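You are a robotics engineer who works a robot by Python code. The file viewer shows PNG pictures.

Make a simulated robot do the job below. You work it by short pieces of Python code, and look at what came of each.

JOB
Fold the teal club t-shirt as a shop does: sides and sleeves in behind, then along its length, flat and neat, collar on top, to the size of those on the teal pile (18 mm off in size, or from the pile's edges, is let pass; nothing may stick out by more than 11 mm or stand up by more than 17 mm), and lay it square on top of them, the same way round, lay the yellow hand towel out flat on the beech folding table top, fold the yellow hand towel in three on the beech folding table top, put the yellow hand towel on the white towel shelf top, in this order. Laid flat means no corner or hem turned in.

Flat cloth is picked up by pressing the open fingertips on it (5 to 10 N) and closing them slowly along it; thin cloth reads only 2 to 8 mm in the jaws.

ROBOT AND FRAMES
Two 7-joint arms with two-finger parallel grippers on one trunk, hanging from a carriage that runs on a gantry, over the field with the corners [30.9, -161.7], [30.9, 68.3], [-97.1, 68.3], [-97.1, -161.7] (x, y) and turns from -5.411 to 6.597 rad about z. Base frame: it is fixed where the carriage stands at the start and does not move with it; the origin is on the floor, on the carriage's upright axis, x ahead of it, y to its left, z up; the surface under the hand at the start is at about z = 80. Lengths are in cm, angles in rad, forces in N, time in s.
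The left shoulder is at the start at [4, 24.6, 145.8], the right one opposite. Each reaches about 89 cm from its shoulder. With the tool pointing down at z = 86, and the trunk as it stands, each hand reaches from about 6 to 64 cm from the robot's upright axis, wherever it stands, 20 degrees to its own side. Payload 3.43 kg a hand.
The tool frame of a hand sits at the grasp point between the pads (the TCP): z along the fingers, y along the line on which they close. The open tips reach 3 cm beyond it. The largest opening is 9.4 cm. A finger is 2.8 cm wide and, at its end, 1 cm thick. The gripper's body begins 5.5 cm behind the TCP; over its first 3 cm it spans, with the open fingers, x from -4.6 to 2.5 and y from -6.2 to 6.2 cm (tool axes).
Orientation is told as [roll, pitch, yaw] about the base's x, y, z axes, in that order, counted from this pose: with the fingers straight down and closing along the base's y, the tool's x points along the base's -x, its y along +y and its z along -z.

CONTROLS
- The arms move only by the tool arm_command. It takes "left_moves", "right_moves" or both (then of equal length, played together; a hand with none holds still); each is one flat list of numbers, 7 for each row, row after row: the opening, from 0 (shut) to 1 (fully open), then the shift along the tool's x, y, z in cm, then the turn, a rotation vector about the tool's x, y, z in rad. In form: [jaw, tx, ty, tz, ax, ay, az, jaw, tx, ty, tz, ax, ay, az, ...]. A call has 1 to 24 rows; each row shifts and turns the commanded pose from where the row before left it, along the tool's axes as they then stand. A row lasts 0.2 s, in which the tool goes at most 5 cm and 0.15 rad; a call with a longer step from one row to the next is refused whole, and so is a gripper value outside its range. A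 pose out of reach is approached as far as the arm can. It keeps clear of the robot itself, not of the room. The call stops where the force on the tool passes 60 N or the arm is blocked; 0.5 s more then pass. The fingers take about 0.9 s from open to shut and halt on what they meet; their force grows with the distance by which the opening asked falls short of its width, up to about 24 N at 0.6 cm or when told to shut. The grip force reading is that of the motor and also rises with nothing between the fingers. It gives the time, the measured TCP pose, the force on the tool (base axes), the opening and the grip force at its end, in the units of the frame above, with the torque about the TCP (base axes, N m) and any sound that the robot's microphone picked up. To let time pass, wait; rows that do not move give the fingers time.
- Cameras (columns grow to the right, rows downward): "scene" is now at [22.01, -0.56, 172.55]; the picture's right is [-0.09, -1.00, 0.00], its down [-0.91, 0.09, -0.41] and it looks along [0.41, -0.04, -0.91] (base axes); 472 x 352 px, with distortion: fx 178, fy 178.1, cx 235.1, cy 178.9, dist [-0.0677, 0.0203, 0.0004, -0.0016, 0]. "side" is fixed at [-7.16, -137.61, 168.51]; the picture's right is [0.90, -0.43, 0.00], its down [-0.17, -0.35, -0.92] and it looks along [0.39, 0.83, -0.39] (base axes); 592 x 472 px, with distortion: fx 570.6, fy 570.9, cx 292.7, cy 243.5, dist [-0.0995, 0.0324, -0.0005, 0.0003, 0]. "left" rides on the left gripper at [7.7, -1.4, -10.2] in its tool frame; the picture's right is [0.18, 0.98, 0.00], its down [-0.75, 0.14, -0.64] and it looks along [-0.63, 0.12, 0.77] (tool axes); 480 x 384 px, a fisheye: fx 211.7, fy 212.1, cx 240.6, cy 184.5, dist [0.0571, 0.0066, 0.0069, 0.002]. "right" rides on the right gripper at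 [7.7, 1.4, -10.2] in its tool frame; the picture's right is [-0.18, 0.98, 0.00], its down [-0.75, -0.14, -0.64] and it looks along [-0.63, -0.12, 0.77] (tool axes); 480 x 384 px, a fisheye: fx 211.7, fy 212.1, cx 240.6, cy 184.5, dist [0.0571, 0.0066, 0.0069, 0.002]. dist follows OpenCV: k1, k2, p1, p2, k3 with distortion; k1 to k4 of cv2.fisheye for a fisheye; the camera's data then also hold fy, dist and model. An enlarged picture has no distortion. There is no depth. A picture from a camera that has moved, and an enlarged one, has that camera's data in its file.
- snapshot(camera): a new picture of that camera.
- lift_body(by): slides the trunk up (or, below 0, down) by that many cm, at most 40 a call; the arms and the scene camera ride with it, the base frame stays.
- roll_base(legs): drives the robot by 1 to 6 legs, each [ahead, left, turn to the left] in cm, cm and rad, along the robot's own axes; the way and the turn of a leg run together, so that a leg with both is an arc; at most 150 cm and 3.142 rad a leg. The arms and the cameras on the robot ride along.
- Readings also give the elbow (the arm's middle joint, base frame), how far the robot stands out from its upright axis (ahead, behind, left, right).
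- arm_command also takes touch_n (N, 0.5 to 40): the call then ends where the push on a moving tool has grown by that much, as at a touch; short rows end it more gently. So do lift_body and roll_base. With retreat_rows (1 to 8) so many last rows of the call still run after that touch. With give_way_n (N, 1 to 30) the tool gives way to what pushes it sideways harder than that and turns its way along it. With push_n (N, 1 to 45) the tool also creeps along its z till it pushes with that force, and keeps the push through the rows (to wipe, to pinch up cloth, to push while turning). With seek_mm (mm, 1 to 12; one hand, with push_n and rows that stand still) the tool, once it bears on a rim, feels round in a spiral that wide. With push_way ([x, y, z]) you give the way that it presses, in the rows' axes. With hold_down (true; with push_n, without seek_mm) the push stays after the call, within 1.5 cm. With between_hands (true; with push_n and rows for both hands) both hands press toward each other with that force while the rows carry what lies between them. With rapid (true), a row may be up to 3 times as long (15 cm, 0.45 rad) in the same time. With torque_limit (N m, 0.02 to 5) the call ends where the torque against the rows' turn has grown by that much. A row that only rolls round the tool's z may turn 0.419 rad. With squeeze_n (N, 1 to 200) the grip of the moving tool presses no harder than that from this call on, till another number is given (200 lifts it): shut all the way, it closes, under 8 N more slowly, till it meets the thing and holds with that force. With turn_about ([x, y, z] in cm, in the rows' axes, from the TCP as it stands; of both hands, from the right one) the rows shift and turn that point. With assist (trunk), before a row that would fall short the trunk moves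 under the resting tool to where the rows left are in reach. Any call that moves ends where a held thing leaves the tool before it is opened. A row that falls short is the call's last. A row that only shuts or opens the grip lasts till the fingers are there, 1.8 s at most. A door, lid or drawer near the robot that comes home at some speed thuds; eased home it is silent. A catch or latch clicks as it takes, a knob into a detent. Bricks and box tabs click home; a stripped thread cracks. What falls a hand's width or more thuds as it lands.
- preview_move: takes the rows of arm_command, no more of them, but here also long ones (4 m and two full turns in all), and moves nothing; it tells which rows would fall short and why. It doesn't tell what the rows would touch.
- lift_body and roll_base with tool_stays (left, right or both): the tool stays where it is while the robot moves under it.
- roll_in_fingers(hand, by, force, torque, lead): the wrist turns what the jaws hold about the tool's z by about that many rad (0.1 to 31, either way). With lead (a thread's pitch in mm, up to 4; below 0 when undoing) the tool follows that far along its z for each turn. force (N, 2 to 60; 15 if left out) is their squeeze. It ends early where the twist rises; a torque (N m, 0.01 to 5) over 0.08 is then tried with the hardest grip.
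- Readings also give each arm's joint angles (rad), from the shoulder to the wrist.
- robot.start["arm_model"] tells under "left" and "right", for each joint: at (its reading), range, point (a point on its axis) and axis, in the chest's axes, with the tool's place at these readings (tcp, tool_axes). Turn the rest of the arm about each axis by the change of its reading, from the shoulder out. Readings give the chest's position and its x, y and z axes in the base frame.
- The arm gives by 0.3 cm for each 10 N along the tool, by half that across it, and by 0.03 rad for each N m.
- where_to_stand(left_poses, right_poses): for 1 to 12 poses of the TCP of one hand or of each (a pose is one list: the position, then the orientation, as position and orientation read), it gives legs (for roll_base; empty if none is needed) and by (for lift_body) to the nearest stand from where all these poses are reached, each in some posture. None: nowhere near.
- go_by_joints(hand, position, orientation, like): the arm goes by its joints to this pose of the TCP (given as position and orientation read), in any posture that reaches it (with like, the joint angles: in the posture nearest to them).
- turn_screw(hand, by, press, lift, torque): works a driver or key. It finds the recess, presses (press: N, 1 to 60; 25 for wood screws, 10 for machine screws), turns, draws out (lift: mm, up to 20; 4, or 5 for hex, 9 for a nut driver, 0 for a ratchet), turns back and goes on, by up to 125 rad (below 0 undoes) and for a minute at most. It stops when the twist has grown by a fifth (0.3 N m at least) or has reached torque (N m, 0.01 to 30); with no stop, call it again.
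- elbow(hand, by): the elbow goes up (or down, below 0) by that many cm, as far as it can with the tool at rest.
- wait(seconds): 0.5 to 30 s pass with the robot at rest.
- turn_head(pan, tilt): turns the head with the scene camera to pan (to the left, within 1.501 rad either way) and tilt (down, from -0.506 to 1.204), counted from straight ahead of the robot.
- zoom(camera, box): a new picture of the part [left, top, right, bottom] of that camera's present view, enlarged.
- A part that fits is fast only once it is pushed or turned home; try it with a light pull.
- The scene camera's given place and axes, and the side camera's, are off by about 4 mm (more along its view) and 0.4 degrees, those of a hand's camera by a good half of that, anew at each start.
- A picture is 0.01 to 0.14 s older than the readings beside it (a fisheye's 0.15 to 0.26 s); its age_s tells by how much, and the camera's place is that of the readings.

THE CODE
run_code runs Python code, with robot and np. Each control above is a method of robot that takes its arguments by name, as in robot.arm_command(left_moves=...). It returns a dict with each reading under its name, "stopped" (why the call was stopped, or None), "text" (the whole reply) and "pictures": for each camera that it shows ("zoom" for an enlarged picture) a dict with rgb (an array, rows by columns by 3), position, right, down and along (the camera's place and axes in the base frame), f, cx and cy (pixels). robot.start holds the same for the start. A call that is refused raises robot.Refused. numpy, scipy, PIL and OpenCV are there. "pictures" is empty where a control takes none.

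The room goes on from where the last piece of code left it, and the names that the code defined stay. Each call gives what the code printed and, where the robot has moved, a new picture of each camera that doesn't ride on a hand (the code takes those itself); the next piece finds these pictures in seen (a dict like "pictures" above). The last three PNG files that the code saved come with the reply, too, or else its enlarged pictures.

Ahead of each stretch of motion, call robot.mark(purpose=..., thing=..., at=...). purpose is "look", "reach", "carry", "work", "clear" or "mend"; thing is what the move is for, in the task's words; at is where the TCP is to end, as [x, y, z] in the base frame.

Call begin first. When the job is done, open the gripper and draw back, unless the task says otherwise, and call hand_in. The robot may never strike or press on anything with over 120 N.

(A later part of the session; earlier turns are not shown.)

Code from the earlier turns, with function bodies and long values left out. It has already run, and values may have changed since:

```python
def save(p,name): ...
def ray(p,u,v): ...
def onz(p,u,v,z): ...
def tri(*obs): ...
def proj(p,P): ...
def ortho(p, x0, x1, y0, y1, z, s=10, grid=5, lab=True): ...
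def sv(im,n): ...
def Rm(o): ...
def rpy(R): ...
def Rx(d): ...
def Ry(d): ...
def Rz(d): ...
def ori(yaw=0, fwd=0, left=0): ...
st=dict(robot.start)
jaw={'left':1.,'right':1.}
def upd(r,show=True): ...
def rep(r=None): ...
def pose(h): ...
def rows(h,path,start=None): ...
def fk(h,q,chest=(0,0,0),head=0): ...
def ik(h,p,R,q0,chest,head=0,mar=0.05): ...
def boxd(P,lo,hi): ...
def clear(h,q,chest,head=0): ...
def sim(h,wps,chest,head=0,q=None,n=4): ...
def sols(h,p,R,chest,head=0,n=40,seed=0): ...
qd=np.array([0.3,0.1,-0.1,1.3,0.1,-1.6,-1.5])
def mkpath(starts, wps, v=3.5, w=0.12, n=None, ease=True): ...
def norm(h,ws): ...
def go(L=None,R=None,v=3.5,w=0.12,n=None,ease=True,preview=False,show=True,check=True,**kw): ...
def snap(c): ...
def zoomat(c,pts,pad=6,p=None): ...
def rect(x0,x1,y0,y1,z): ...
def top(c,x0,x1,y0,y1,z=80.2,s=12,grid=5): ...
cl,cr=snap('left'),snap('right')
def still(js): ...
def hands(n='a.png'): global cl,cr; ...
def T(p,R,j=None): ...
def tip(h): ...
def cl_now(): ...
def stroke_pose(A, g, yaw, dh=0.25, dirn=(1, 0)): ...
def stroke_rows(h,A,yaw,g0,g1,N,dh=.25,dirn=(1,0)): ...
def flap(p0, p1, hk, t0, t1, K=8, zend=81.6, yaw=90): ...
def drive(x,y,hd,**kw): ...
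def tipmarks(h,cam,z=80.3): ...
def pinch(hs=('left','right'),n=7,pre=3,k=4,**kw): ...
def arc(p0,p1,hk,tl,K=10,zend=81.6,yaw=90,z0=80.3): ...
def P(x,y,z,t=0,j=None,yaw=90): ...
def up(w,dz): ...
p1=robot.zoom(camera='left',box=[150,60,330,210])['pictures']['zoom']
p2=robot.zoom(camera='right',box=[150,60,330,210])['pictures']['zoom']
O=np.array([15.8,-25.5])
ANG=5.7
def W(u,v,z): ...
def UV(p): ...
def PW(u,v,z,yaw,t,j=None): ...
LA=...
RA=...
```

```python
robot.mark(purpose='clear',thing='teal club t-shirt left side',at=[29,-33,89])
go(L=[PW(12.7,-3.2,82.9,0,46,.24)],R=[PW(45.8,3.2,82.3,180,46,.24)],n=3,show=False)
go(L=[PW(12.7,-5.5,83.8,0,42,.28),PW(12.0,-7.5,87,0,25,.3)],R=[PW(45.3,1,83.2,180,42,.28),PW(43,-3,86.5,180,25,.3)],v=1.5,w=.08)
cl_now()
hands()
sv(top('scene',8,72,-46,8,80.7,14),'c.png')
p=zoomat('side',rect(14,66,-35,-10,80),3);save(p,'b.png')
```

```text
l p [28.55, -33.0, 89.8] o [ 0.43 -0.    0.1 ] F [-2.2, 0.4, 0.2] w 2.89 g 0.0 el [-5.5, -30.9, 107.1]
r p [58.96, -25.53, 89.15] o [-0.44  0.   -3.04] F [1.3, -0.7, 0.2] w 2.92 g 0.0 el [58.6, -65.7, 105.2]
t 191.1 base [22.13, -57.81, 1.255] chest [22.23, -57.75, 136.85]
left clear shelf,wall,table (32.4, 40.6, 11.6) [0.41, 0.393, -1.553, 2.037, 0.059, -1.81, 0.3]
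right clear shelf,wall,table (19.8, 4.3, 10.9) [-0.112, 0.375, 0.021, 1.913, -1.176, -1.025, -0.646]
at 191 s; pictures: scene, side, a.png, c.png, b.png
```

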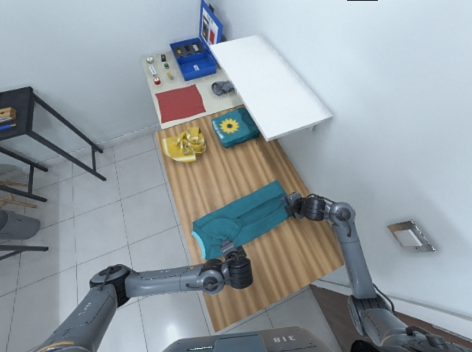

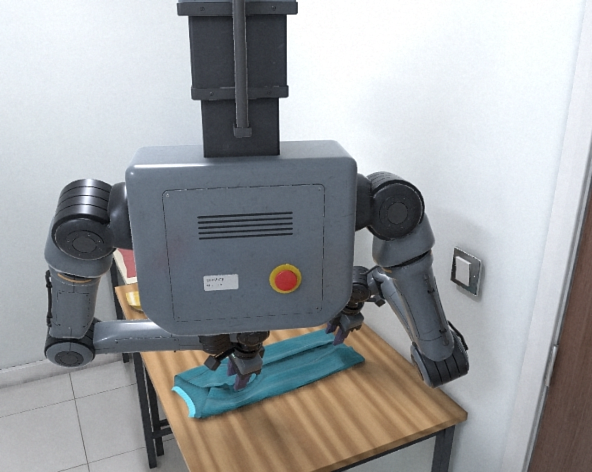

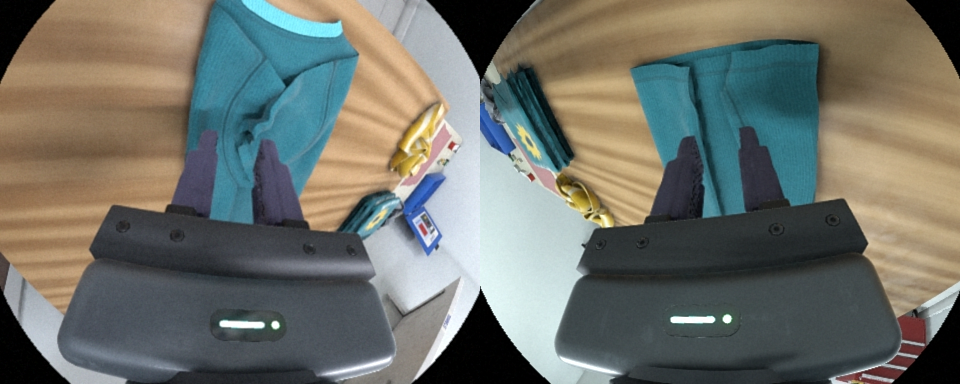

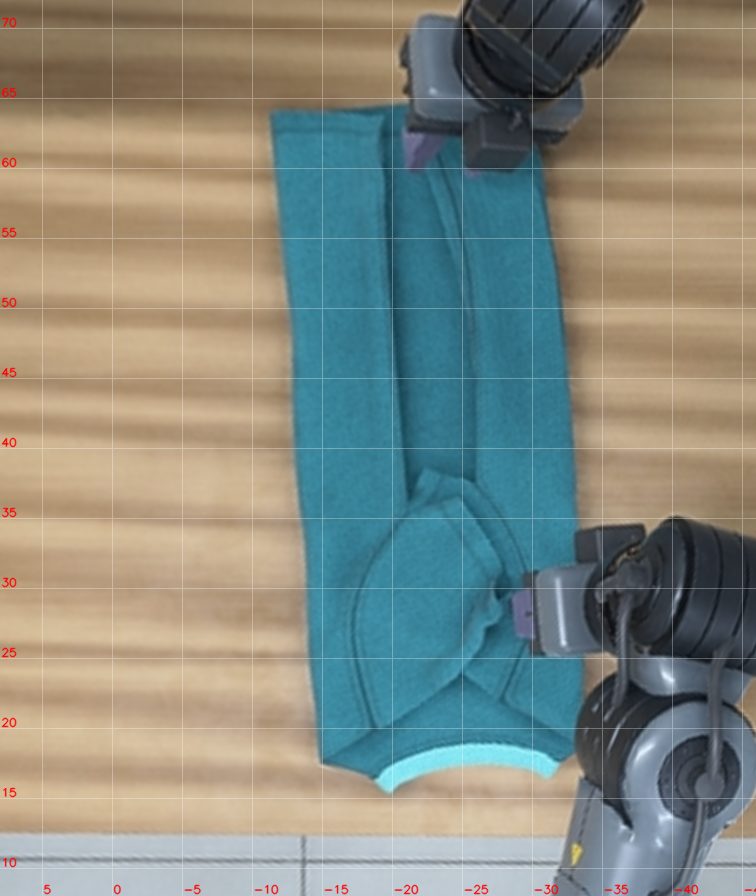

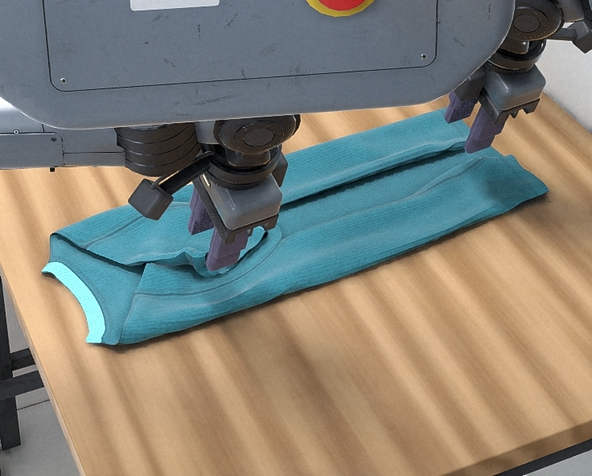

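```python
p1=robot.zoom(camera='left',box=[190,60,330,200])['pictures']['zoom'];save(p1,'a.png')
p=zoomat('side',rect(22,38,-32,-20,81),3);save(p,'b.png')
p=zoomat('scene',rect(20,40,-32,-18,81),3);save(p,'c.png')
```

```text
at 191 s; pictures: a.png, b.png, c.png
```

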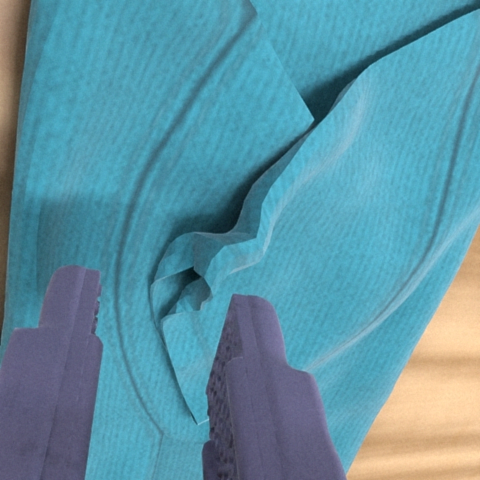

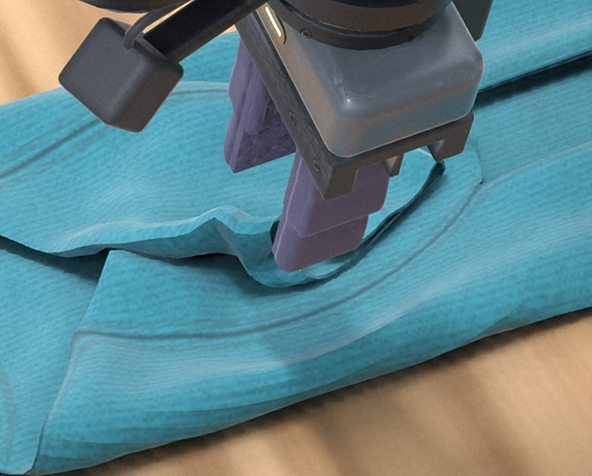

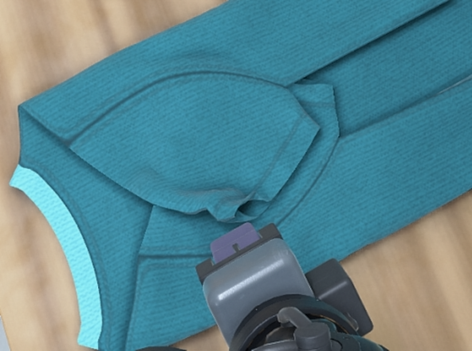

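```python
robot.mark(purpose='mend',thing='teal club t-shirt: stroke left sleeve tip flat',at=[28.5,-27,83.8])
AL=[28.2,-22.3,81.3];dL=(.07,-1);yL=4
wl=stroke_pose(AL,1.3,yL,.2,dL)
go(L=[up(wl,3.2),wl],v=1.8,w=.1,show=False)
r=upd(robot.arm_command(left_moves=still([jaw['left']]*5),push_n=8))
r=upd(robot.arm_command(left_moves=stroke_rows('left',AL,yL,1.3,8.4,14,.2,dL),push_n=8));jaw.update(left=8.4/9.4)
robot.mark(purpose='clear',thing='teal club t-shirt left sleeve',at=[29,-24,89])
p,_=pose('left')
go(L=[(p+[0,0,2.2],),([25,-23,89],ori(-10,0,10),.4)],v=1.8)
hands()
sv(top('scene',8,72,-46,8,80.7,14),'c.png')
p=zoomat('side',rect(14,66,-35,-10,80),3);save(p,'b.png')
```

```text
l p [28.27, -23.16, 83.8] o [-0.08  0.    0.07] F [-0.8, 0.6, 4.9] w 1.29 g 0.1 el [2.1, -46.7, 102.9]
r p [58.97, -25.49, 89.16] o [-0.44  0.   -3.04] F [-0.5, -0.6, 0.9] w 2.92 g 0.0 el [58.6, -65.7, 105.2]
t 194.9 base [22.13, -57.81, 1.255] chest [22.24, -57.74, 136.85]
l p [28.57, -26.75, 83.64] o [-0.01 -0.    0.07] F [-1.5, 3.6, 7.6] w 8.43 g 0.7 el [-1.3, -47.2, 102.9]
r p [58.97, -25.42, 89.18] o [-0.44  0.   -3.04] F [0.9, -0.3, -0.8] w 2.92 g 0.0 el [58.6, -65.7, 105.2]
t 198.8 base [22.13, -57.81, 1.255] chest [22.23, -57.69, 136.85]
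l p [24.98, -23.26, 88.73] o [ 0.16  0.03 -0.17] F [-1.0, 0.0, 0.1] w 3.71 g 0.1 el [-6.0, -44.6, 103.4]
r p [58.98, -25.51, 89.16] o [-0.44  0.   -3.04] F [0.6, 0.1, 0.2] w 2.92 g 0.0 el [58.6, -65.7, 105.2]
t 200.6 base [22.13, -57.81, 1.255] chest [22.24, -57.75, 136.85]
at 201 s; pictures: scene, side, a.png, c.png, b.png
```

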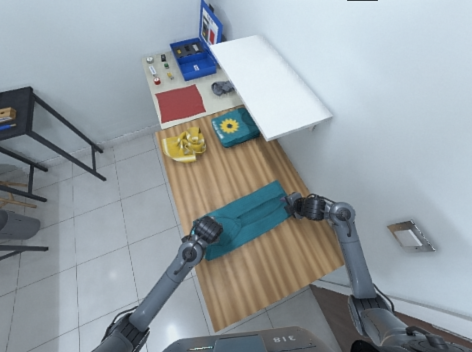

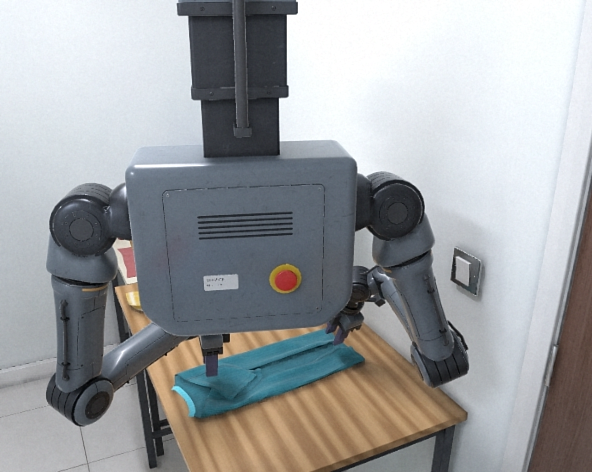

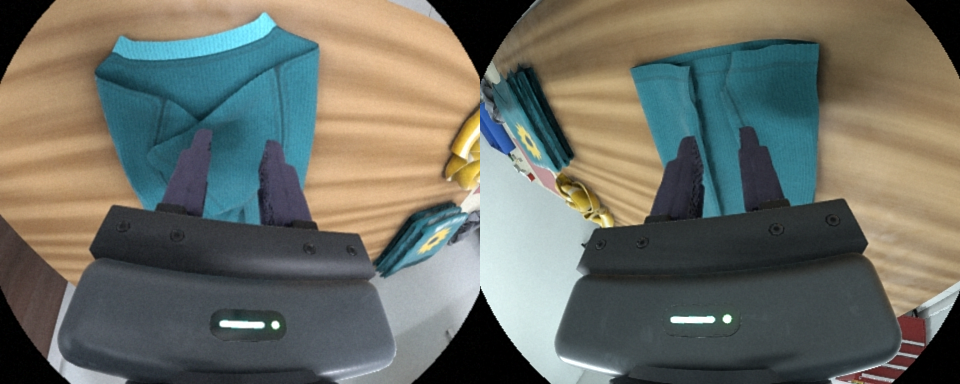

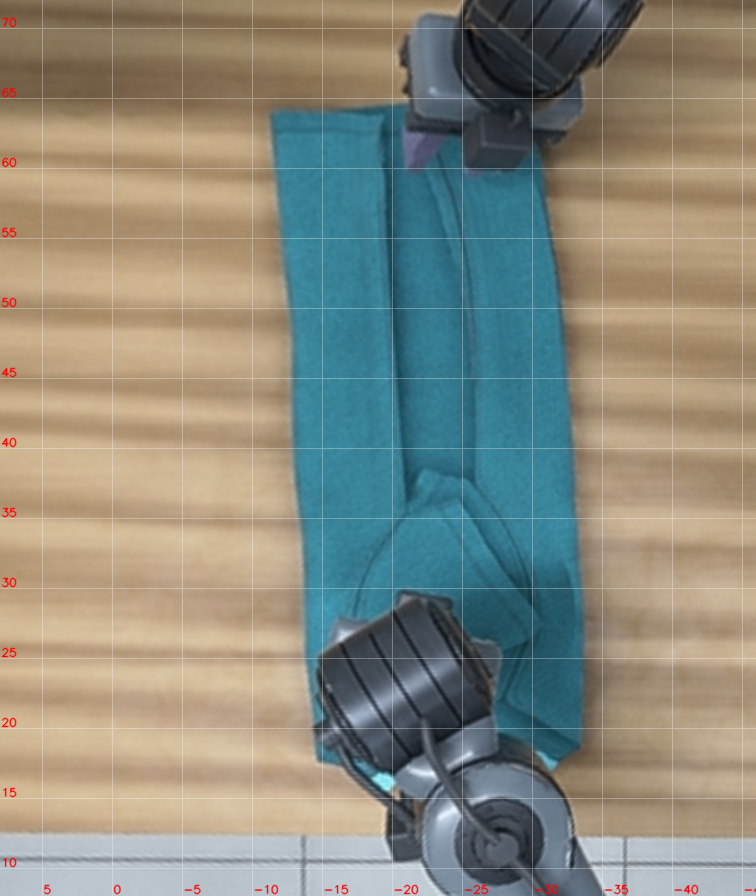

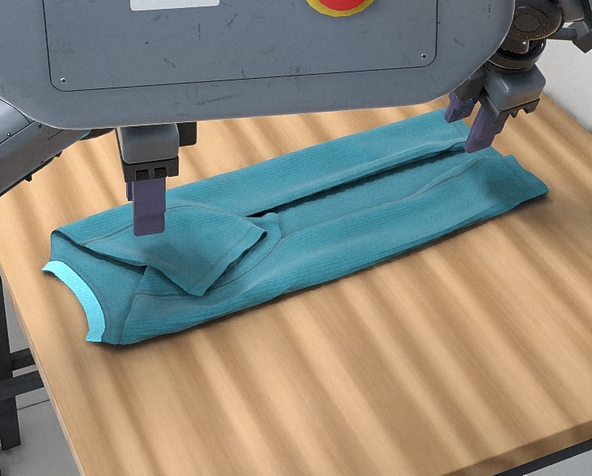

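```python
robot.mark(purpose='reach',thing='teal club t-shirt hem, for the fold along its length',at=[62.5,-13.5,84])
r=drive(3,-26.3,np.radians(5.7));cl_now()
sv(top('scene',8,72,-46,8,80.7,14),'c.png')
p=zoomat('side',rect(14,66,-35,-10,80),3);save(p,'b.png')
p=zoomat('scene',rect(42,70,14,40,85)+rect(42,70,14,40,80),3);PILE_A=p;sv(ortho(p,38,74,10,44,85.3,18),'a.png')
```

```text
l p [34.99, -14.54, 88.71] o [ 0.16  0.03 -1.33] F [0.3, 1.3, 0.3] w 3.71 g 0.1 el [3.1, 5.4, 103.4]
r p [46.49, -46.6, 89.16] o [-0.44  0.    2.08] F [0.3, -0.2, -1.2] w 2.92 g 0.0 el [9.5, -62.3, 105.2]
t 203.9 base [2.19, -25.84, 0.094] chest [2.28, -25.76, 136.85]
left clear shelf,wall,table (16.2, 33.9, 12.2) [-0.077, 0.246, -0.689, 1.988, 0.024, -1.688, -0.735]
right clear shelf,wall,table (36.8, 25.8, 10.9) [-0.112, 0.375, 0.023, 1.913, -1.176, -1.025, -0.646]
at 204 s; pictures: scene, side, c.png, b.png, a.png
```

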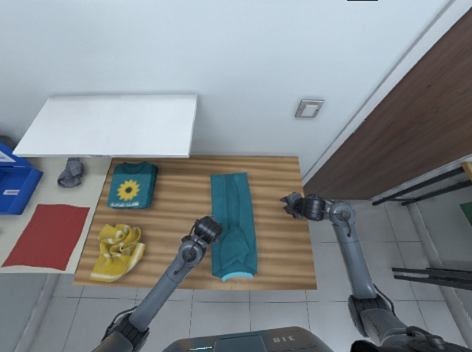

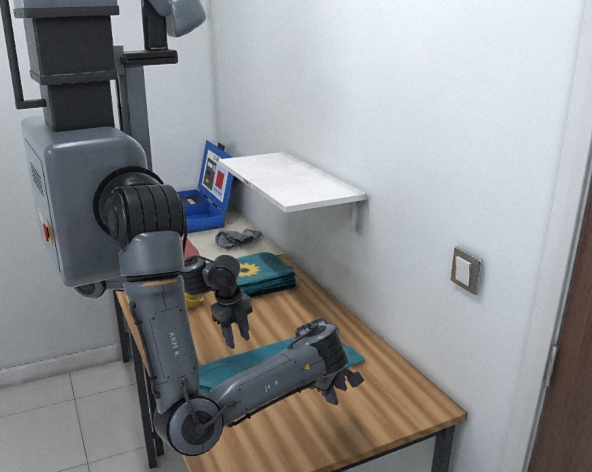

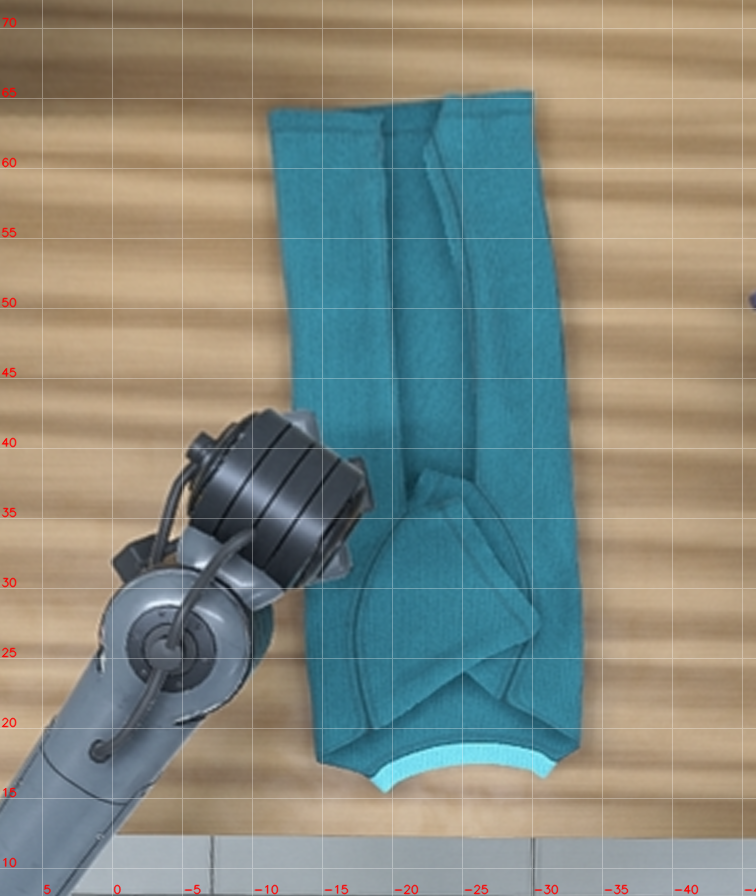

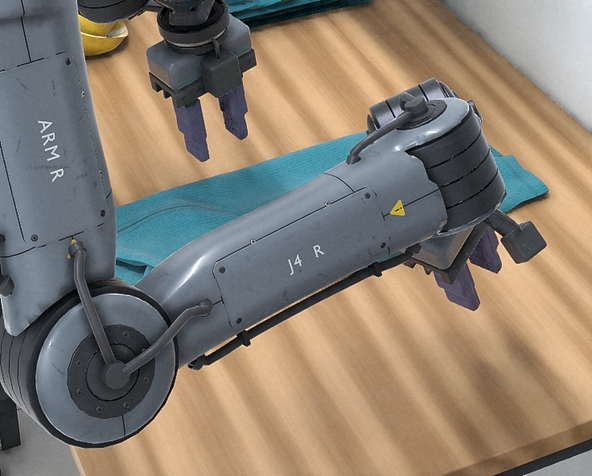

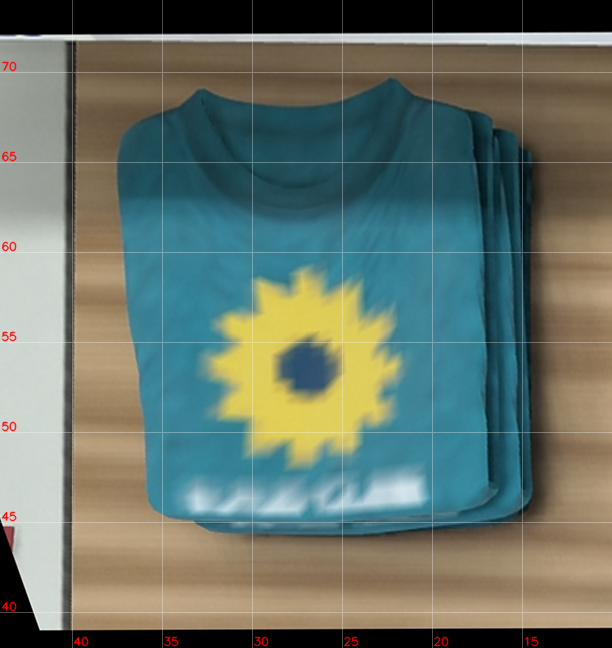

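```python
O=np.array([15.9,-24.17]);ANG=4.3
def PF(u,v,z,yaw,t,j=None): return T(W(u,v,z),Rz(ANG)@ori(yaw,t,0),j)
hd=st['robot x, y, heading'][2]
for cz in (129,):
  for h,v,yw in(('left',7.5,-90),('right',-7.5,90)):
    c=(2.3,-25.8,cz);q,e=ik(h,*pose(h),st[h+'_joint angles'],c,hd)
    q=sim(h,[PF(44,v,85,yw,0),PF(47.4,v,80.3,yw,-5),PF(42,v,85,yw,6),PF(35,v,91,yw,18),PF(26,v,98,yw,30)],c,hd,q,n=3)
    c=(-18,-27.5,cz)
    q=sim(h,[PF(26,v,98,yw,30),PF(15,v,91,yw,42),PF(5,v,83,yw,46),PF(2,v,80.5,yw,8)],c,hd,q,n=3)
print('pile')
for cz,bx in ((129,2),(122,0),(122,6)):
  print(cz,bx);c=(bx,27,cz);h='left'
  q,e=ik(h,*T([42,34.5,107],ori(-90,60))[:2],qd,c)
  q=sim(h,[T([42,34.5,107],ori(-90,60)),T([50,34.5,101],ori(-90,55)),T([57,34.5,94.5],ori(-90,42)),T([62,34.5,90],ori(-90,25)),T([65,34.5,87.8],ori(-90,10))],c,0,q,n=3)
```

```text
l [ 59.2 -13.4  88. ] err 0.0/0.0 q [ 0.54 -0.17 -0.24  1.23 -0.09 -1.8  -1.21] el [ 24.  -6. 102.] clr shelf,wall,table [5.5 8.6 8.1]
l [ 62.9 -13.1  83.3] err 0.0/0.0 q [ 0.75 -0.2  -0.17  0.76 -0.13 -1.61 -1.19] el [ 29.  -6. 107.] clr shelf,wall,table [7.  4.3 7.1]
l [ 56.9 -13.6  88. ] err 0.0/0.0 q [ 0.42 -0.14 -0.27  1.42 -0.21 -1.76 -1.08] el [ 21.  -5. 100.] clr shelf,wall,table [5.7 6.8 9. ]
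l [ 49.3 -14.1  93.9] err 0.0/0.0 q [ 0.2  -0.02 -0.41  1.92 -0.24 -1.83 -0.95] el [13. -2. 96.] clr shelf,wall,table [ 3.4 14.9  8.8]
l [ 39.8 -14.9 100.6] err 0.0/0.0 q [ 0.09  0.2  -0.62  2.36 -0.28 -1.91 -0.69] el [ 9.  4. 96.] clr shelf,wall,table [ 7.6 25.   8.3]
l [ 39.8 -14.9 100.6] err 0.0/0.0 q [ 0.46 -0.02 -0.39  1.74 -0.27 -1.68 -0.93] el [  1.  -3. 100.] clr shelf,wall,table [11.5 32.6 15.1]
l [ 28.3 -15.7  93.2] err 0.0/0.0 q [ 0.43  0.53 -1.01  2.07 -0.1  -1.46 -0.39] el [ -4.  14. 102.] clr shelf,wall,table [16.5 37.  12.7]
l [ 18.2 -16.5  85.1] err 0.0/0.0 q [ 1.14  0.52 -2.18  2.11  0.13 -1.49  0.38] el [  9.  15. 114.] clr shelf,wall,table [31.1 49.5  4.3]
l [ 16.9 -16.6  83.5] err 0.0/0.0 q [-0.1   0.11 -0.52  2.   -0.15 -1.74 -0.91] el [-17.  -1.  95.] clr shelf,wall,table [34.6 52.1  5.4]
r [ 60.3 -28.3  88. ] err 0.0/0.0 q [ 1.28  0.15 -1.5   0.91 -1.42 -0.24  0.75] el [ 41. -49. 120.] clr shelf,wall,table [13.3  7.6 11.5]
r [ 64.  -28.1  83.3] err 0.0/0.0 q [ 1.34 -0.23 -2.49  0.34 -1.02  0.75  0.88] el [ 39. -37. 119.] clr shelf,wall,table [11.3  3.3  7.1]
r [ 58.  -28.5  88. ] err 0.0/0.0 q [ 1.58  0.2  -2.09  1.32 -1.03  0.03  1.18] el [ 43. -51. 128.] clr shelf,wall,table [11.6  5.8  9. ]
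r [ 50.4 -29.1  93.9] err 0.0/0.0 q [ 1.63  0.37 -1.95  1.85 -1.19 -0.36  1.48] el [ 42. -56. 130.] clr shelf,wall,table [12.7 13.9 13.3]
r [ 40.9 -29.8 100.6] err 0.0/0.0 q [ 1.82  0.24 -1.97  2.32 -1.42 -0.51  2.11] el [ 42. -52. 136.] clr shelf,wall,table [15.7 24.  18.2]
r [ 40.9 -29.8 100.6] err 0.0/0.0 q [ 1.71  0.35 -1.9   1.65 -1.14 -0.4   1.3 ] el [ 22. -57. 133.] clr shelf,wall,table [18.8 31.6 21.7]
r [ 29.4 -30.7  93.2] err 0.0/0.0 q [ 1.48  0.34 -1.95  1.99 -1.31 -0.97  1.69] el [ 22. -57. 125.] clr shelf,wall,table [22.4 36.1 12.7]
r [ 19.3 -31.4  85.1] err 0.3/0.3 q [ 1.53 -0.24 -2.52  2.01 -1.42 -0.99  2.6 ] el [ 20. -39. 125.] clr shelf,wall,table [34.8 46.4  4.1]
r [ 18.  -31.5  83.5] err 0.0/0.0 q [ 1.59  0.2  -2.27  1.96 -0.92 -0.37  1.69] el [ 22. -53. 128.] clr shelf,wall,table [34.6 45.9  5.3]
pile
129 2
l [ 39.4  34.5 108.5] err 1.9/1.9 q [ 0.16  0.09 -0.56  2.46 -1.42 -1.96  0.27] el [14. 53. 96.] clr shelf,wall,table [11.6 36.   8.4]
l [ 47.5  34.5 102.7] err 0.0/0.0 q [ 0.38  0.29 -0.64  2.23 -1.36 -1.71  0.47] el [20. 59. 99.] clr shelf,wall,table [ 6.9 28.6  8.8]
l [55.  34.5 96.7] err 0.0/0.0 q [ 0.53  0.29 -0.65  1.88 -1.23 -1.46  0.35] el [ 25.  60. 102.] clr shelf,wall,table [ 2.9 19.3 12.6]
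l [60.7 34.5 92.7] err 0.0/0.0 q [ 0.6   0.01 -0.33  1.41 -1.37 -1.5   0.12] el [ 28.  51. 103.] clr shelf,wall,table [ 0.7 10.9 13.5]
l [64.5 34.5 90.8] err 0.0/0.0 q [ 0.83 -0.09 -0.2   0.9  -1.31 -1.52 -0.05] el [ 33.  48. 108.] clr shelf,wall,table [ 1.8  4.9 14.1]
122 0
l [ 39.4  34.5 108.5] err 3.0/3.0 q [ 0.28 -0.02 -0.49  2.46 -1.09 -1.96 -0.16] el [16. 50. 90.] clr shelf,wall,table [10.5 34.8  2.7]
l [ 47.5  34.5 102.7] err 0.0/0.1 q [ 0.29 -0.04 -0.33  2.27 -1.31 -1.82 -0.03] el [17. 49. 90.] clr shelf,wall,table [ 6.9 28.6  2.6]
l [55.  34.5 96.7] err 0.0/0.0 q [ 0.42 -0.02 -0.29  1.92 -1.14 -1.69 -0.16] el [21. 50. 92.] clr shelf,wall,table [ 5.5 19.3  3.5]
l [60.7 34.5 92.7] err 0.0/0.0 q [ 0.57 -0.17 -0.11  1.51 -1.01 -1.75 -0.43] el [25. 45. 96.] clr shelf,wall,table [ 2.  10.9  5.5]
l [64.5 34.5 90.8] err 0.0/0.0 q [ 0.79 -0.22 -0.    1.09 -0.86 -1.8  -0.59] el [ 30.  44. 101.] clr shelf,wall,table [2.3 4.9 9.7]
122 6
l [ 39.4  34.5 108.5] err 8.1/8.1 q [ 0.66  0.4  -1.05  2.46 -0.41 -1.96 -0.1 ] el [31. 62. 97.] clr shelf,wall,table [ 7.4 30.9  9.8]
l [ 47.5  34.5 102.7] err 0.0/5.1 q [ 0.14 -0.08 -0.37  2.44 -1.29 -1.91 -0.09] el [17. 48. 89.] clr shelf,wall,table [ 6.9 28.6  1.5]
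l [55.  34.5 96.7] err 0.0/0.0 q [ 0.25 -0.07 -0.29  2.12 -1.1  -1.79 -0.25] el [21. 48. 90.] clr shelf,wall,table [ 5.5 19.3  1.7]
l [60.7 34.5 92.7] err 0.0/0.0 q [ 0.38 -0.22 -0.13  1.77 -0.91 -1.86 -0.56] el [25. 44. 93.] clr shelf,wall,table [ 2.  10.9  3.1]
l [64.5 34.5 90.8] err 0.0/0.0 q [ 0.57 -0.28 -0.01  1.44 -0.76 -1.95 -0.73] el [30. 42. 96.] clr shelf,wall,table [2.3 4.9 6.2]
at 204 s; pictures: none, as the robot has not moved
```

```python
r=upd(robot.lift_body(by=-7,tool_stays='both'));cl_now()
pa=go(L=[PF(36,8,85.5,-85,8,.43),PF(46.5,7.6,83.5,-90,0,.43)],R=[PF(38,-16,86,100,14,.43),PF(46.5,-7.6,83.5,90,0,.43)],v=3,preview=True)
```

```text
l p [34.99, -14.48, 88.77] o [ 0.16  0.03 -1.33] F [0.3, 1.6, 0.0] w 3.71 g 0.1 el [4.3, 4.6, 96.3]
r p [46.51, -46.57, 89.22] o [-0.44  0.    2.08] F [1.1, -0.3, -0.5] w 2.92 g 0.1 el [16.0, -69.2, 103.0]
t 205.8 base [2.18, -25.81, 0.094] chest [2.29, -25.7, 129.93]
left clear shelf,wall,table (16.2, 34.0, 10.5) [-0.044, 0.215, -0.668, 2.142, 0.021, -1.887, -0.761]
right clear shelf,wall,table (36.7, 25.7, 11.0) [0.086, 0.649, -0.171, 2.061, -1.466, -0.878, -0.047]
PREVIEW 12 every row is in reach
at 206 s; pictures: scene, side
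```

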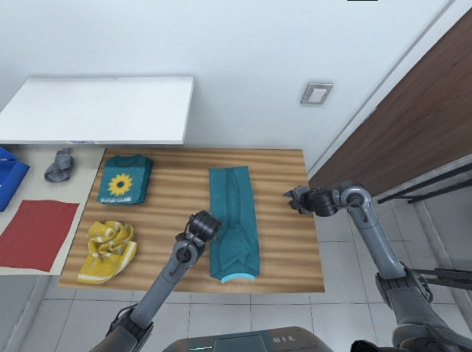

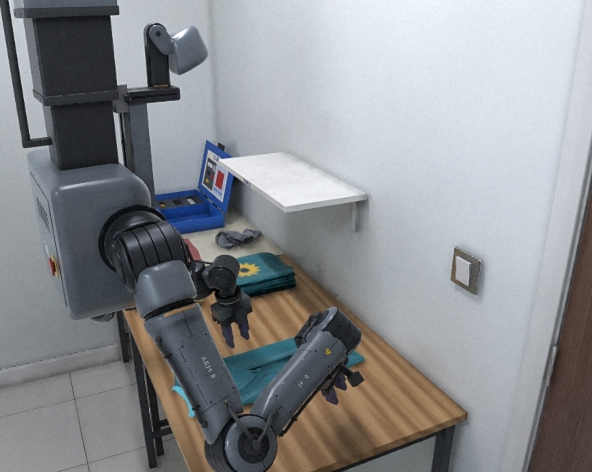

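```python
go(L=[PF(36,8,85.5,-85,8,.43),PF(46.5,7.6,83.5,-90,0,.43)],R=[PF(38,-16,86,100,14,.43),PF(46.5,-7.6,83.5,90,0,.43)],v=3)
cl_now();hands()
sv(np.hstack([ortho(cl,54,70,-22,-6,80.4,32,2),ortho(cr,54,70,-36,-20,80.4,32,2)]),'b.png')
print(tipmarks('left',cl,80.4),tipmarks('right',cr,80.4))
```

```text
l p [61.66, -13.14, 86.49] o [ 0.   0.  -1.5] F [-1.1, 0.6, 0.4] w 4.01 g 0.0 el [26.2, -5.5, 104.5]
r p [62.83, -28.2, 86.43] o [0.   0.   1.65] F [0.4, -1.6, -0.2] w 3.91 g 0.0 el [41.0, -44.8, 120.5]
t 208.7 base [2.18, -25.81, 0.094] chest [2.28, -25.71, 129.76]
left clear shelf,wall,table (7.0, 6.2, 10.7) [0.621, -0.182, -0.241, 1.04, -0.056, -1.682, -1.239]
right clear shelf,wall,table (13.1, 5.2, 10.6) [1.299, 0.038, -1.614, 0.648, -1.323, -0.119, 0.618]
[[59.53, -13.34], [64.46, -12.98]] [[65.54, -27.94], [60.74, -28.32]]
at 209 s; pictures: scene, side, a.png, b.png
```

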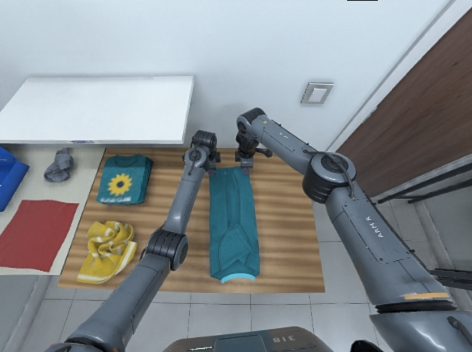

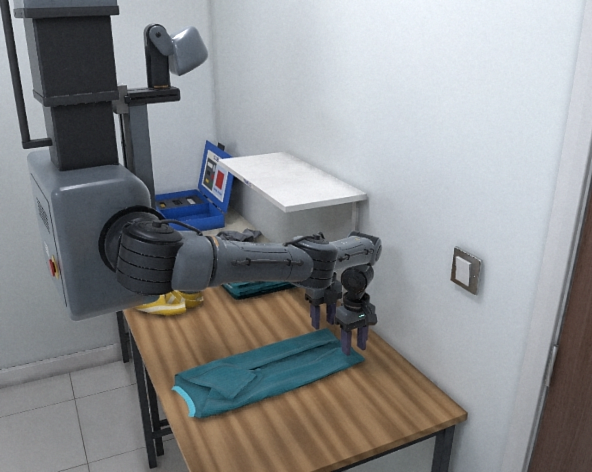

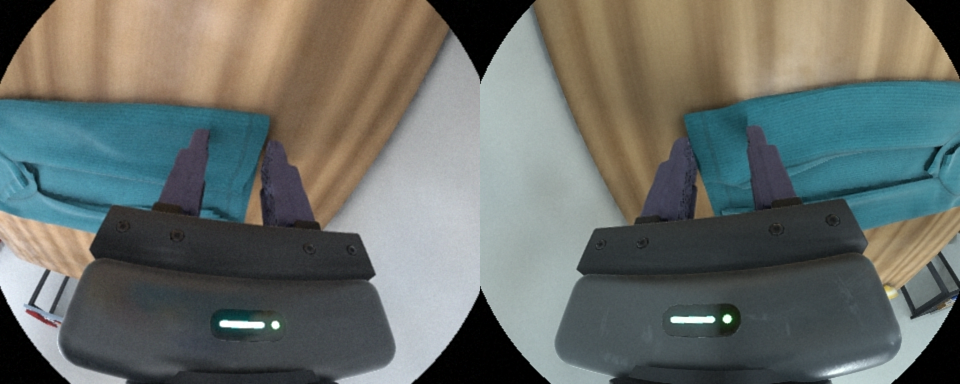

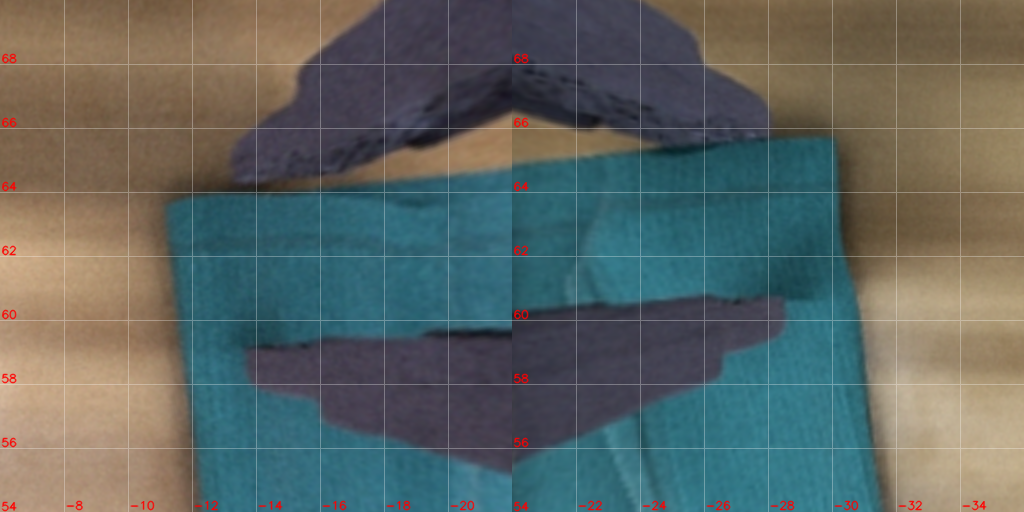

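```python
go(L=[PF(47.3,7.6,80.62,-90,-5,.43)],R=[PF(47.55,-7.6,80.62,90,-5,.43)],v=1.2,show=False)
js=[.43,.43,.43,.35,.27,.2,.14,0,0,0]
r=upd(robot.arm_command(left_moves=still(js),right_moves=still(js),push_n=8));jaw.update(left=0.,right=0.)
cl_now()
p1=robot.zoom(camera='left',box=[150,60,330,210])['pictures']['zoom'];p2=robot.zoom(camera='right',box=[150,60,330,210])['pictures']['zoom']
sv(np.hstack([p1['rgb'],p2['rgb']]),'a.png')
p=zoomat('side',rect(54,68,-33,-10,80)+[[62,-28,86]],3);save(p,'b.png')
sv(top('scene',8,72,-46,8,80.7,14),'c.png')
```

```text
l p [62.93, -13.09, 83.35] o [-0.09 -0.   -1.5 ] F [-1.7, -0.7, 7.7] w 0.65 g 8.8 el [29.5, -6.0, 108.1]
r p [64.29, -28.18, 83.3] o [ 0.09 -0.    1.64] F [-1.3, -0.7, 7.7] w 0.48 g 24.2 el [38.3, -37.0, 119.1]
t 218.2 base [2.19, -25.81, 0.094] chest [2.35, -25.72, 129.89]
left clear shelf,wall,table (8.0, 4.1, 7.2) [0.761, -0.211, -0.176, 0.712, -0.061, -1.581, -1.26]
right clear shelf,wall,table (11.9, 3.0, 7.1) [1.314, -0.244, -2.573, 0.302, -0.953, 0.815, 0.932]
at 218 s; pictures: scene, side, a.png, b.png, c.png
```

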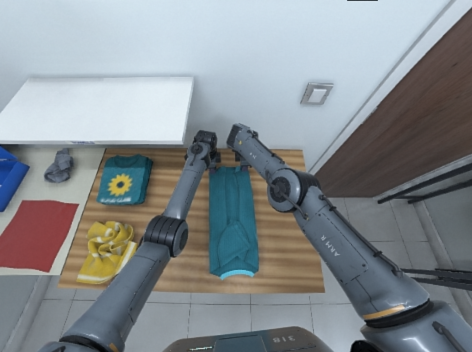

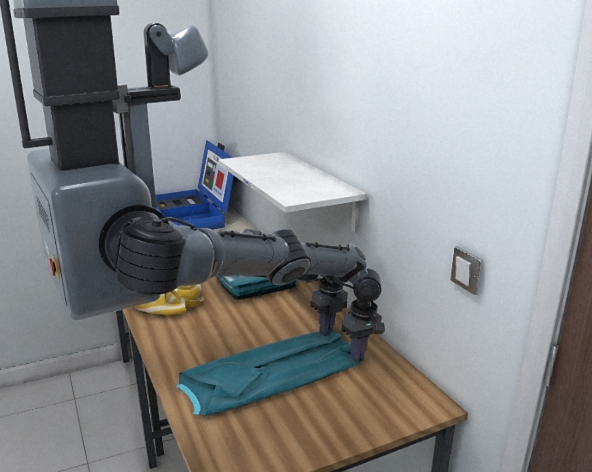

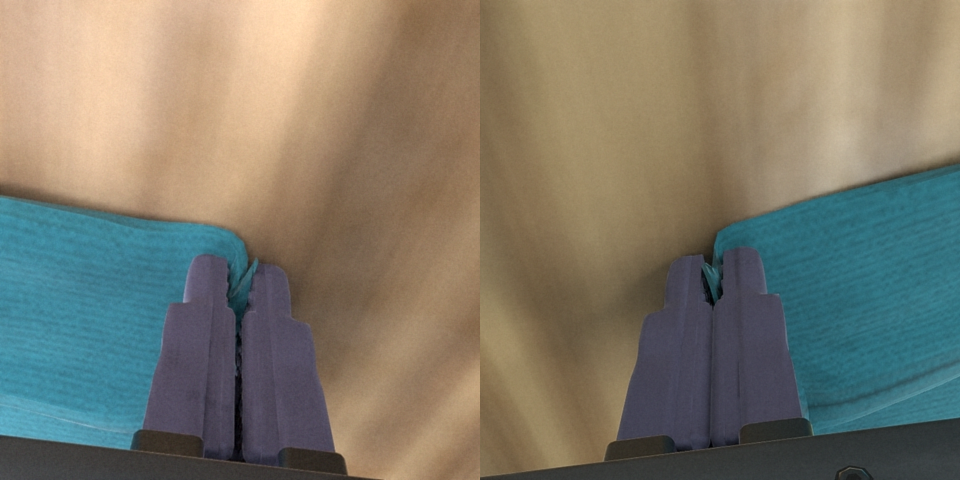

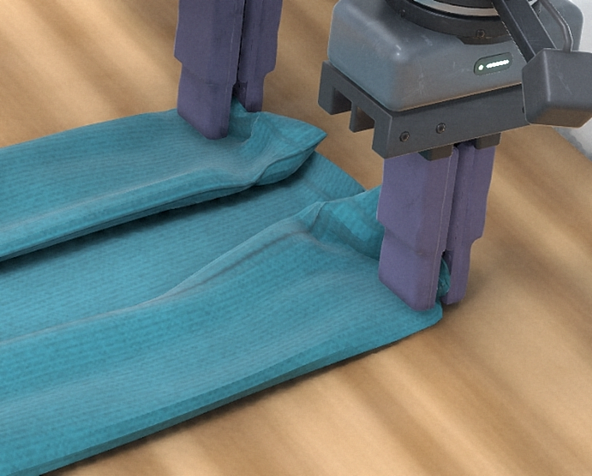

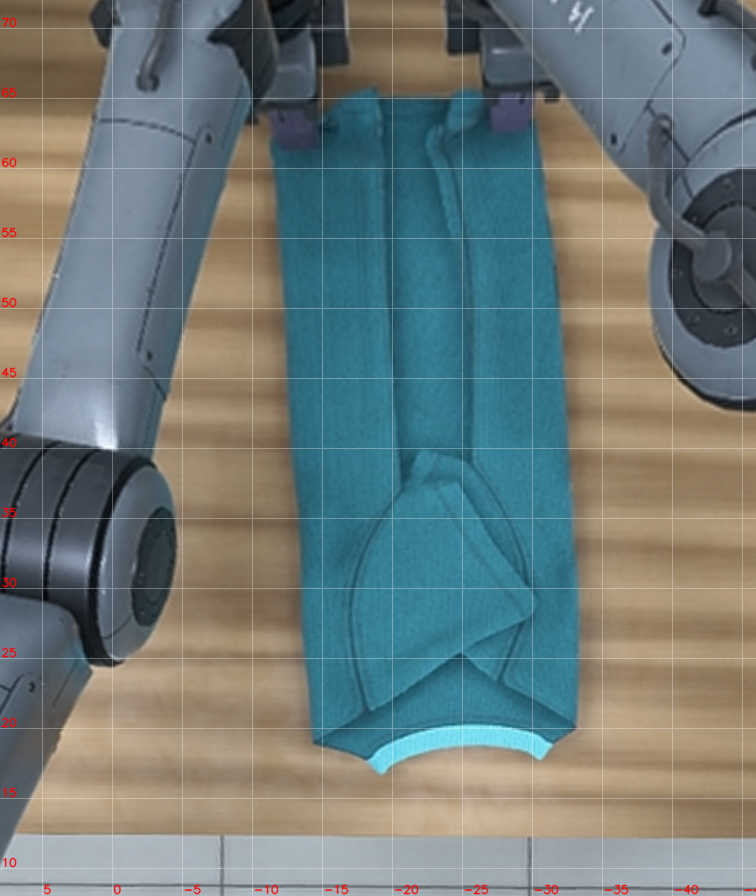

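```python
O=np.array([17.25,-23.95]);print(UV(tip('left')),UV(tip('right')))
vl,vr=UV(tip('left'))[1],UV(tip('right'))[1]
pts=[(44.3,82.3,0),(40.5,85.6,9),(34,91.2,21),(26.5,97.5,33)]
robot.mark(purpose='work',thing='teal club t-shirt: fold along its length',at=[21,-16,85])
LA=[PF(u,vl,z,-90,t) for u,z,t in pts];RA=[PF(u,vr,z,90,t) for u,z,t in pts]
q=sim('left',LA,st['chest position'],st['robot x, y, heading'][2],n=2)
go(L=LA,R=RA,v=2.0,w=.07)
cl_now();hands()
p=zoomat('side',rect(14,55,-35,-10,80)+[[43,-28,102],[43,-14,102]],3);save(p,'b.png')
```

```text
[46.09  7.39] [46.32 -7.73]
l [ 60.9 -13.3  85.3] err 0.0/0.0 q [ 0.59 -0.17 -0.23  1.06 -0.11 -1.67 -1.19] el [ 26.  -5. 104.] clr shelf,wall,table [8.1 5.5 8.3]
l [ 56.6 -13.6  88.6] err 0.0/0.0 q [ 0.38 -0.1  -0.32  1.47 -0.15 -1.72 -1.1 ] el [ 20.  -4. 100.] clr shelf,wall,table [ 5.3  9.7 10.8]
l [ 49.5 -14.1  94. ] err 0.0/0.0 q [ 0.19  0.05 -0.48  1.93 -0.17 -1.75 -0.95] el [13.  0. 97.] clr shelf,wall,table [ 3.7 17.   9.6]
l [ 41.5 -14.7 100. ] err 0.0/0.0 q [ 0.15  0.3  -0.69  2.32 -0.22 -1.8  -0.63] el [11.  8. 98.] clr shelf,wall,table [ 9.5 26.4  9.5]
l p [41.26, -14.7, 99.59] o [ 0.57  0.   -1.5 ] F [0.8, 2.0, 1.0] w 0.41 g 24.1 el [11.7, 10.1, 98.6]
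r p [42.37, -29.72, 99.56] o [-0.58  0.01  1.65] F [-0.4, 0.5, -0.3] w 0.44 g 23.8 el [41.3, -49.2, 139.4]
t 221.9 base [2.19, -25.81, 0.094] chest [2.29, -25.71, 129.82]
left clear shelf,wall,table (11.3, 31.5, 11.1) [0.209, 0.367, -0.794, 2.313, -0.047, -1.792, -0.686]
right clear shelf,wall,table (18.8, 27.0, 20.3) [1.906, 0.152, -2.15, 2.281, -1.257, -0.569, 2.126]
at 222 s; pictures: scene, side, a.png, b.png
```

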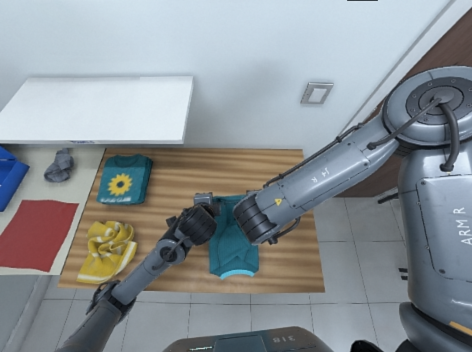

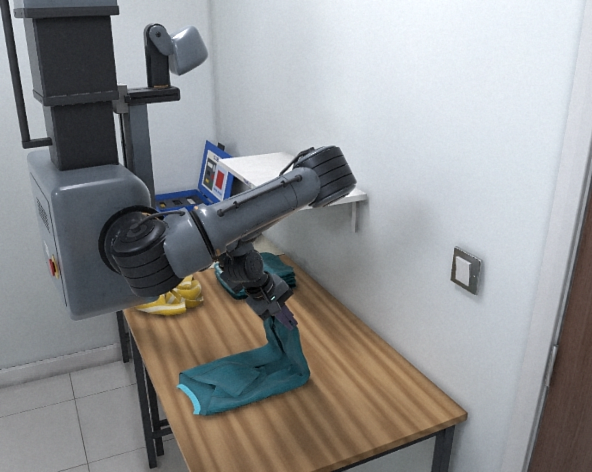

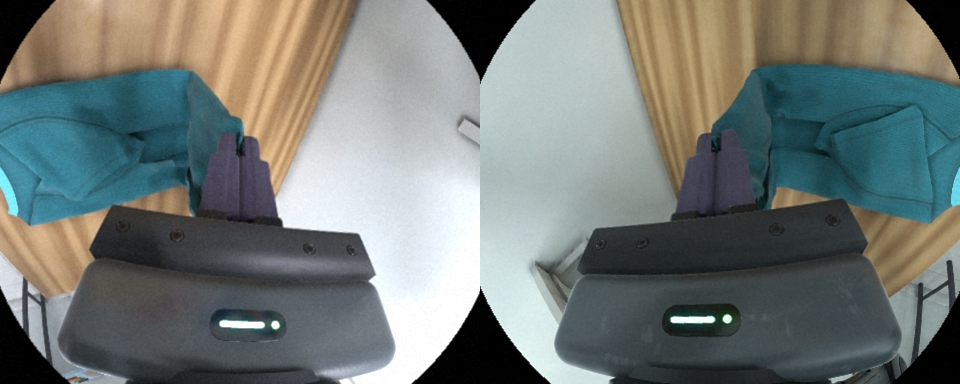

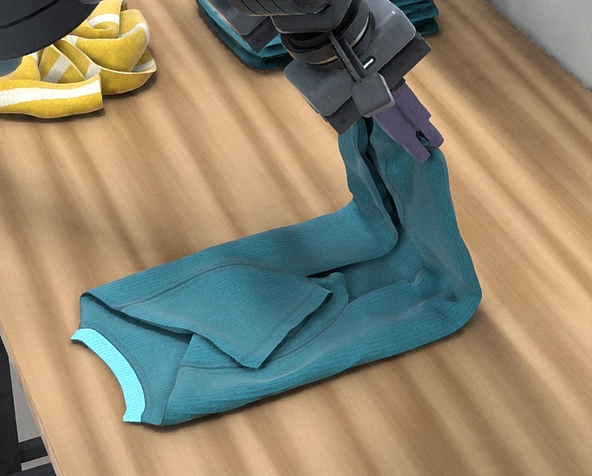

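```python
r=upd(robot.roll_base(legs=[[-24,0.5,0]],tool_stays='both'));print(r['text'][:100]);cl_now()
p=zoomat('scene',rect(38,50,-33,-10,80)+[[43,-30,100],[43,-12,100]],3);save(p,'a.png')
p=zoomat('side',rect(36,50,-35,-10,80)+[[43,-28,102],[43,-14,102]],3);save(p,'b.png')
pts=[(21,95,39),(15,89.8,43),(9.5,85,46),(6.3,82.8,46)]
LA=[PF(u,vl+.1,z,-90,t) for u,z,t in pts];RA=[PF(u,vr+.1,z,90,t) for u,z,t in pts]
go(L=LA,R=RA,v=1.8,w=.07,preview=True)
```

```text
l p [41.64, -14.71, 99.53] o [ 0.58  0.   -1.5 ] F [-0.5, 1.1, -0.4] w 0.41 g 23.6 el [0.4, -1.8, 102.4]
r p [42.72, -29.67, 99.53] o [-0.58  0.01  1.65] F [-0.3, -0.1, -0.9] w 0.44 g 23.9 el [18.5, -53.4, 136.2]
t 227.8 base [-20.99, -27.52, 0.095] chest [-21.28, -27.59, 129.82]
time: 227.8
left_position: [41.64, -14.71, 99.53]
left_orientation: [0.578, 0.0, -1.496]
left_ft_for
left clear shelf,wall,table (11.1, 31.1, 17.7) [0.55, 0.009, -0.459, 1.545, -0.101, -1.508, -1.03]
right clear shelf,wall,table (18.8, 30.3, 20.2) [1.815, 0.223, -2.19, 1.501, -0.876, -0.288, 1.299]
PREVIEW 17 every row is in reach
at 228 s; pictures: scene, side, a.png, b.png
```

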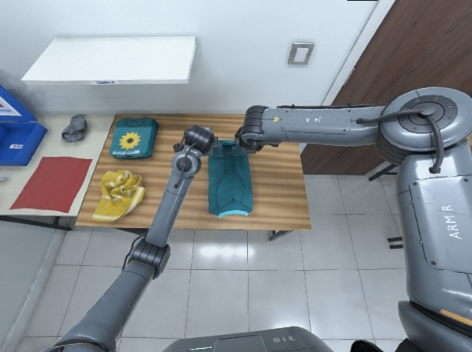

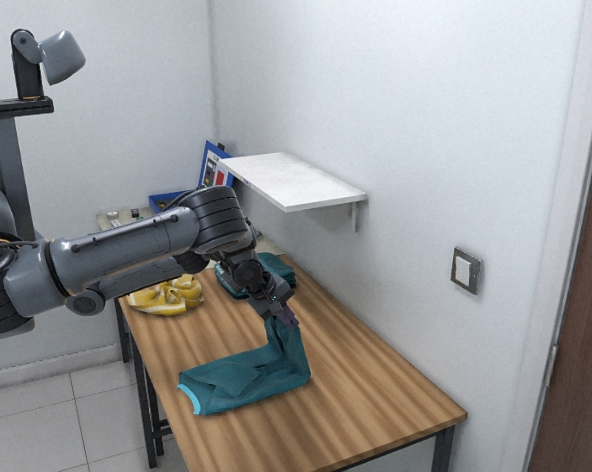

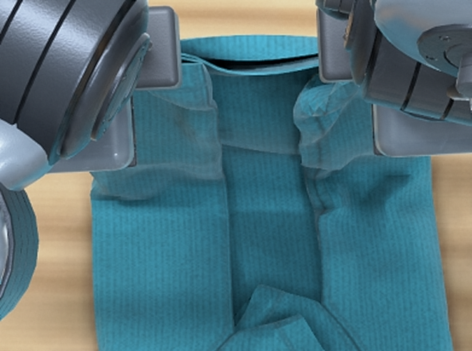

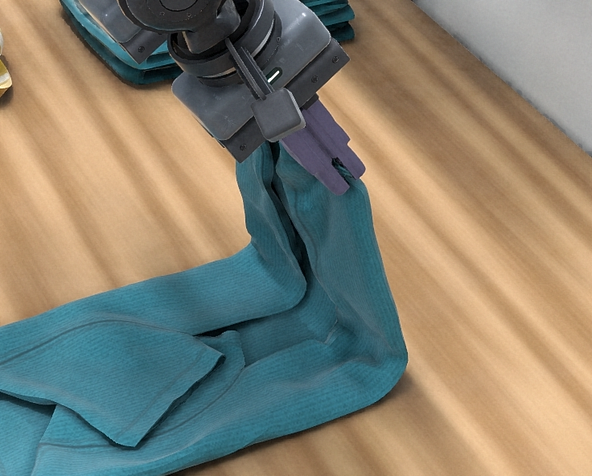

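```python
LA=[PF(u,vl+.35,z,-90,t) for u,z,t in pts];RA=[PF(u,vr-.1,z,90,t) for u,z,t in pts]
go(L=LA,R=RA,v=1.8,w=.07)
cl_now();hands()
sv(top('scene',8,50,-42,-6,81,20),'c.png')
p=zoomat('side',rect(14,46,-35,-10,80)+[[20,-28,90]],3);save(p,'b.png')
```

```text
l p [20.8, -15.91, 84.93] o [ 0.8  0.  -1.5] F [2.1, 1.1, 0.6] w 0.41 g 23.8 el [-2.1, 15.2, 106.8]
r p [21.98, -31.37, 84.94] o [-0.8   0.    1.64] F [0.8, 0.6, 0.5] w 0.44 g 24.3 el [18.0, -53.3, 121.1]
t 231.8 base [-21.0, -27.52, 0.095] chest [-21.27, -27.58, 129.82]
left clear shelf,wall,table (38.0, 54.0, 3.8) [0.717, 0.581, -1.765, 1.937, 0.747, -1.292, -0.585]
right clear shelf,wall,table (40.6, 50.3, 3.8) [1.363, 0.216, -2.203, 1.901, -1.141, -1.194, 1.778]
at 232 s; pictures: scene, side, a.png, c.png, b.png
```

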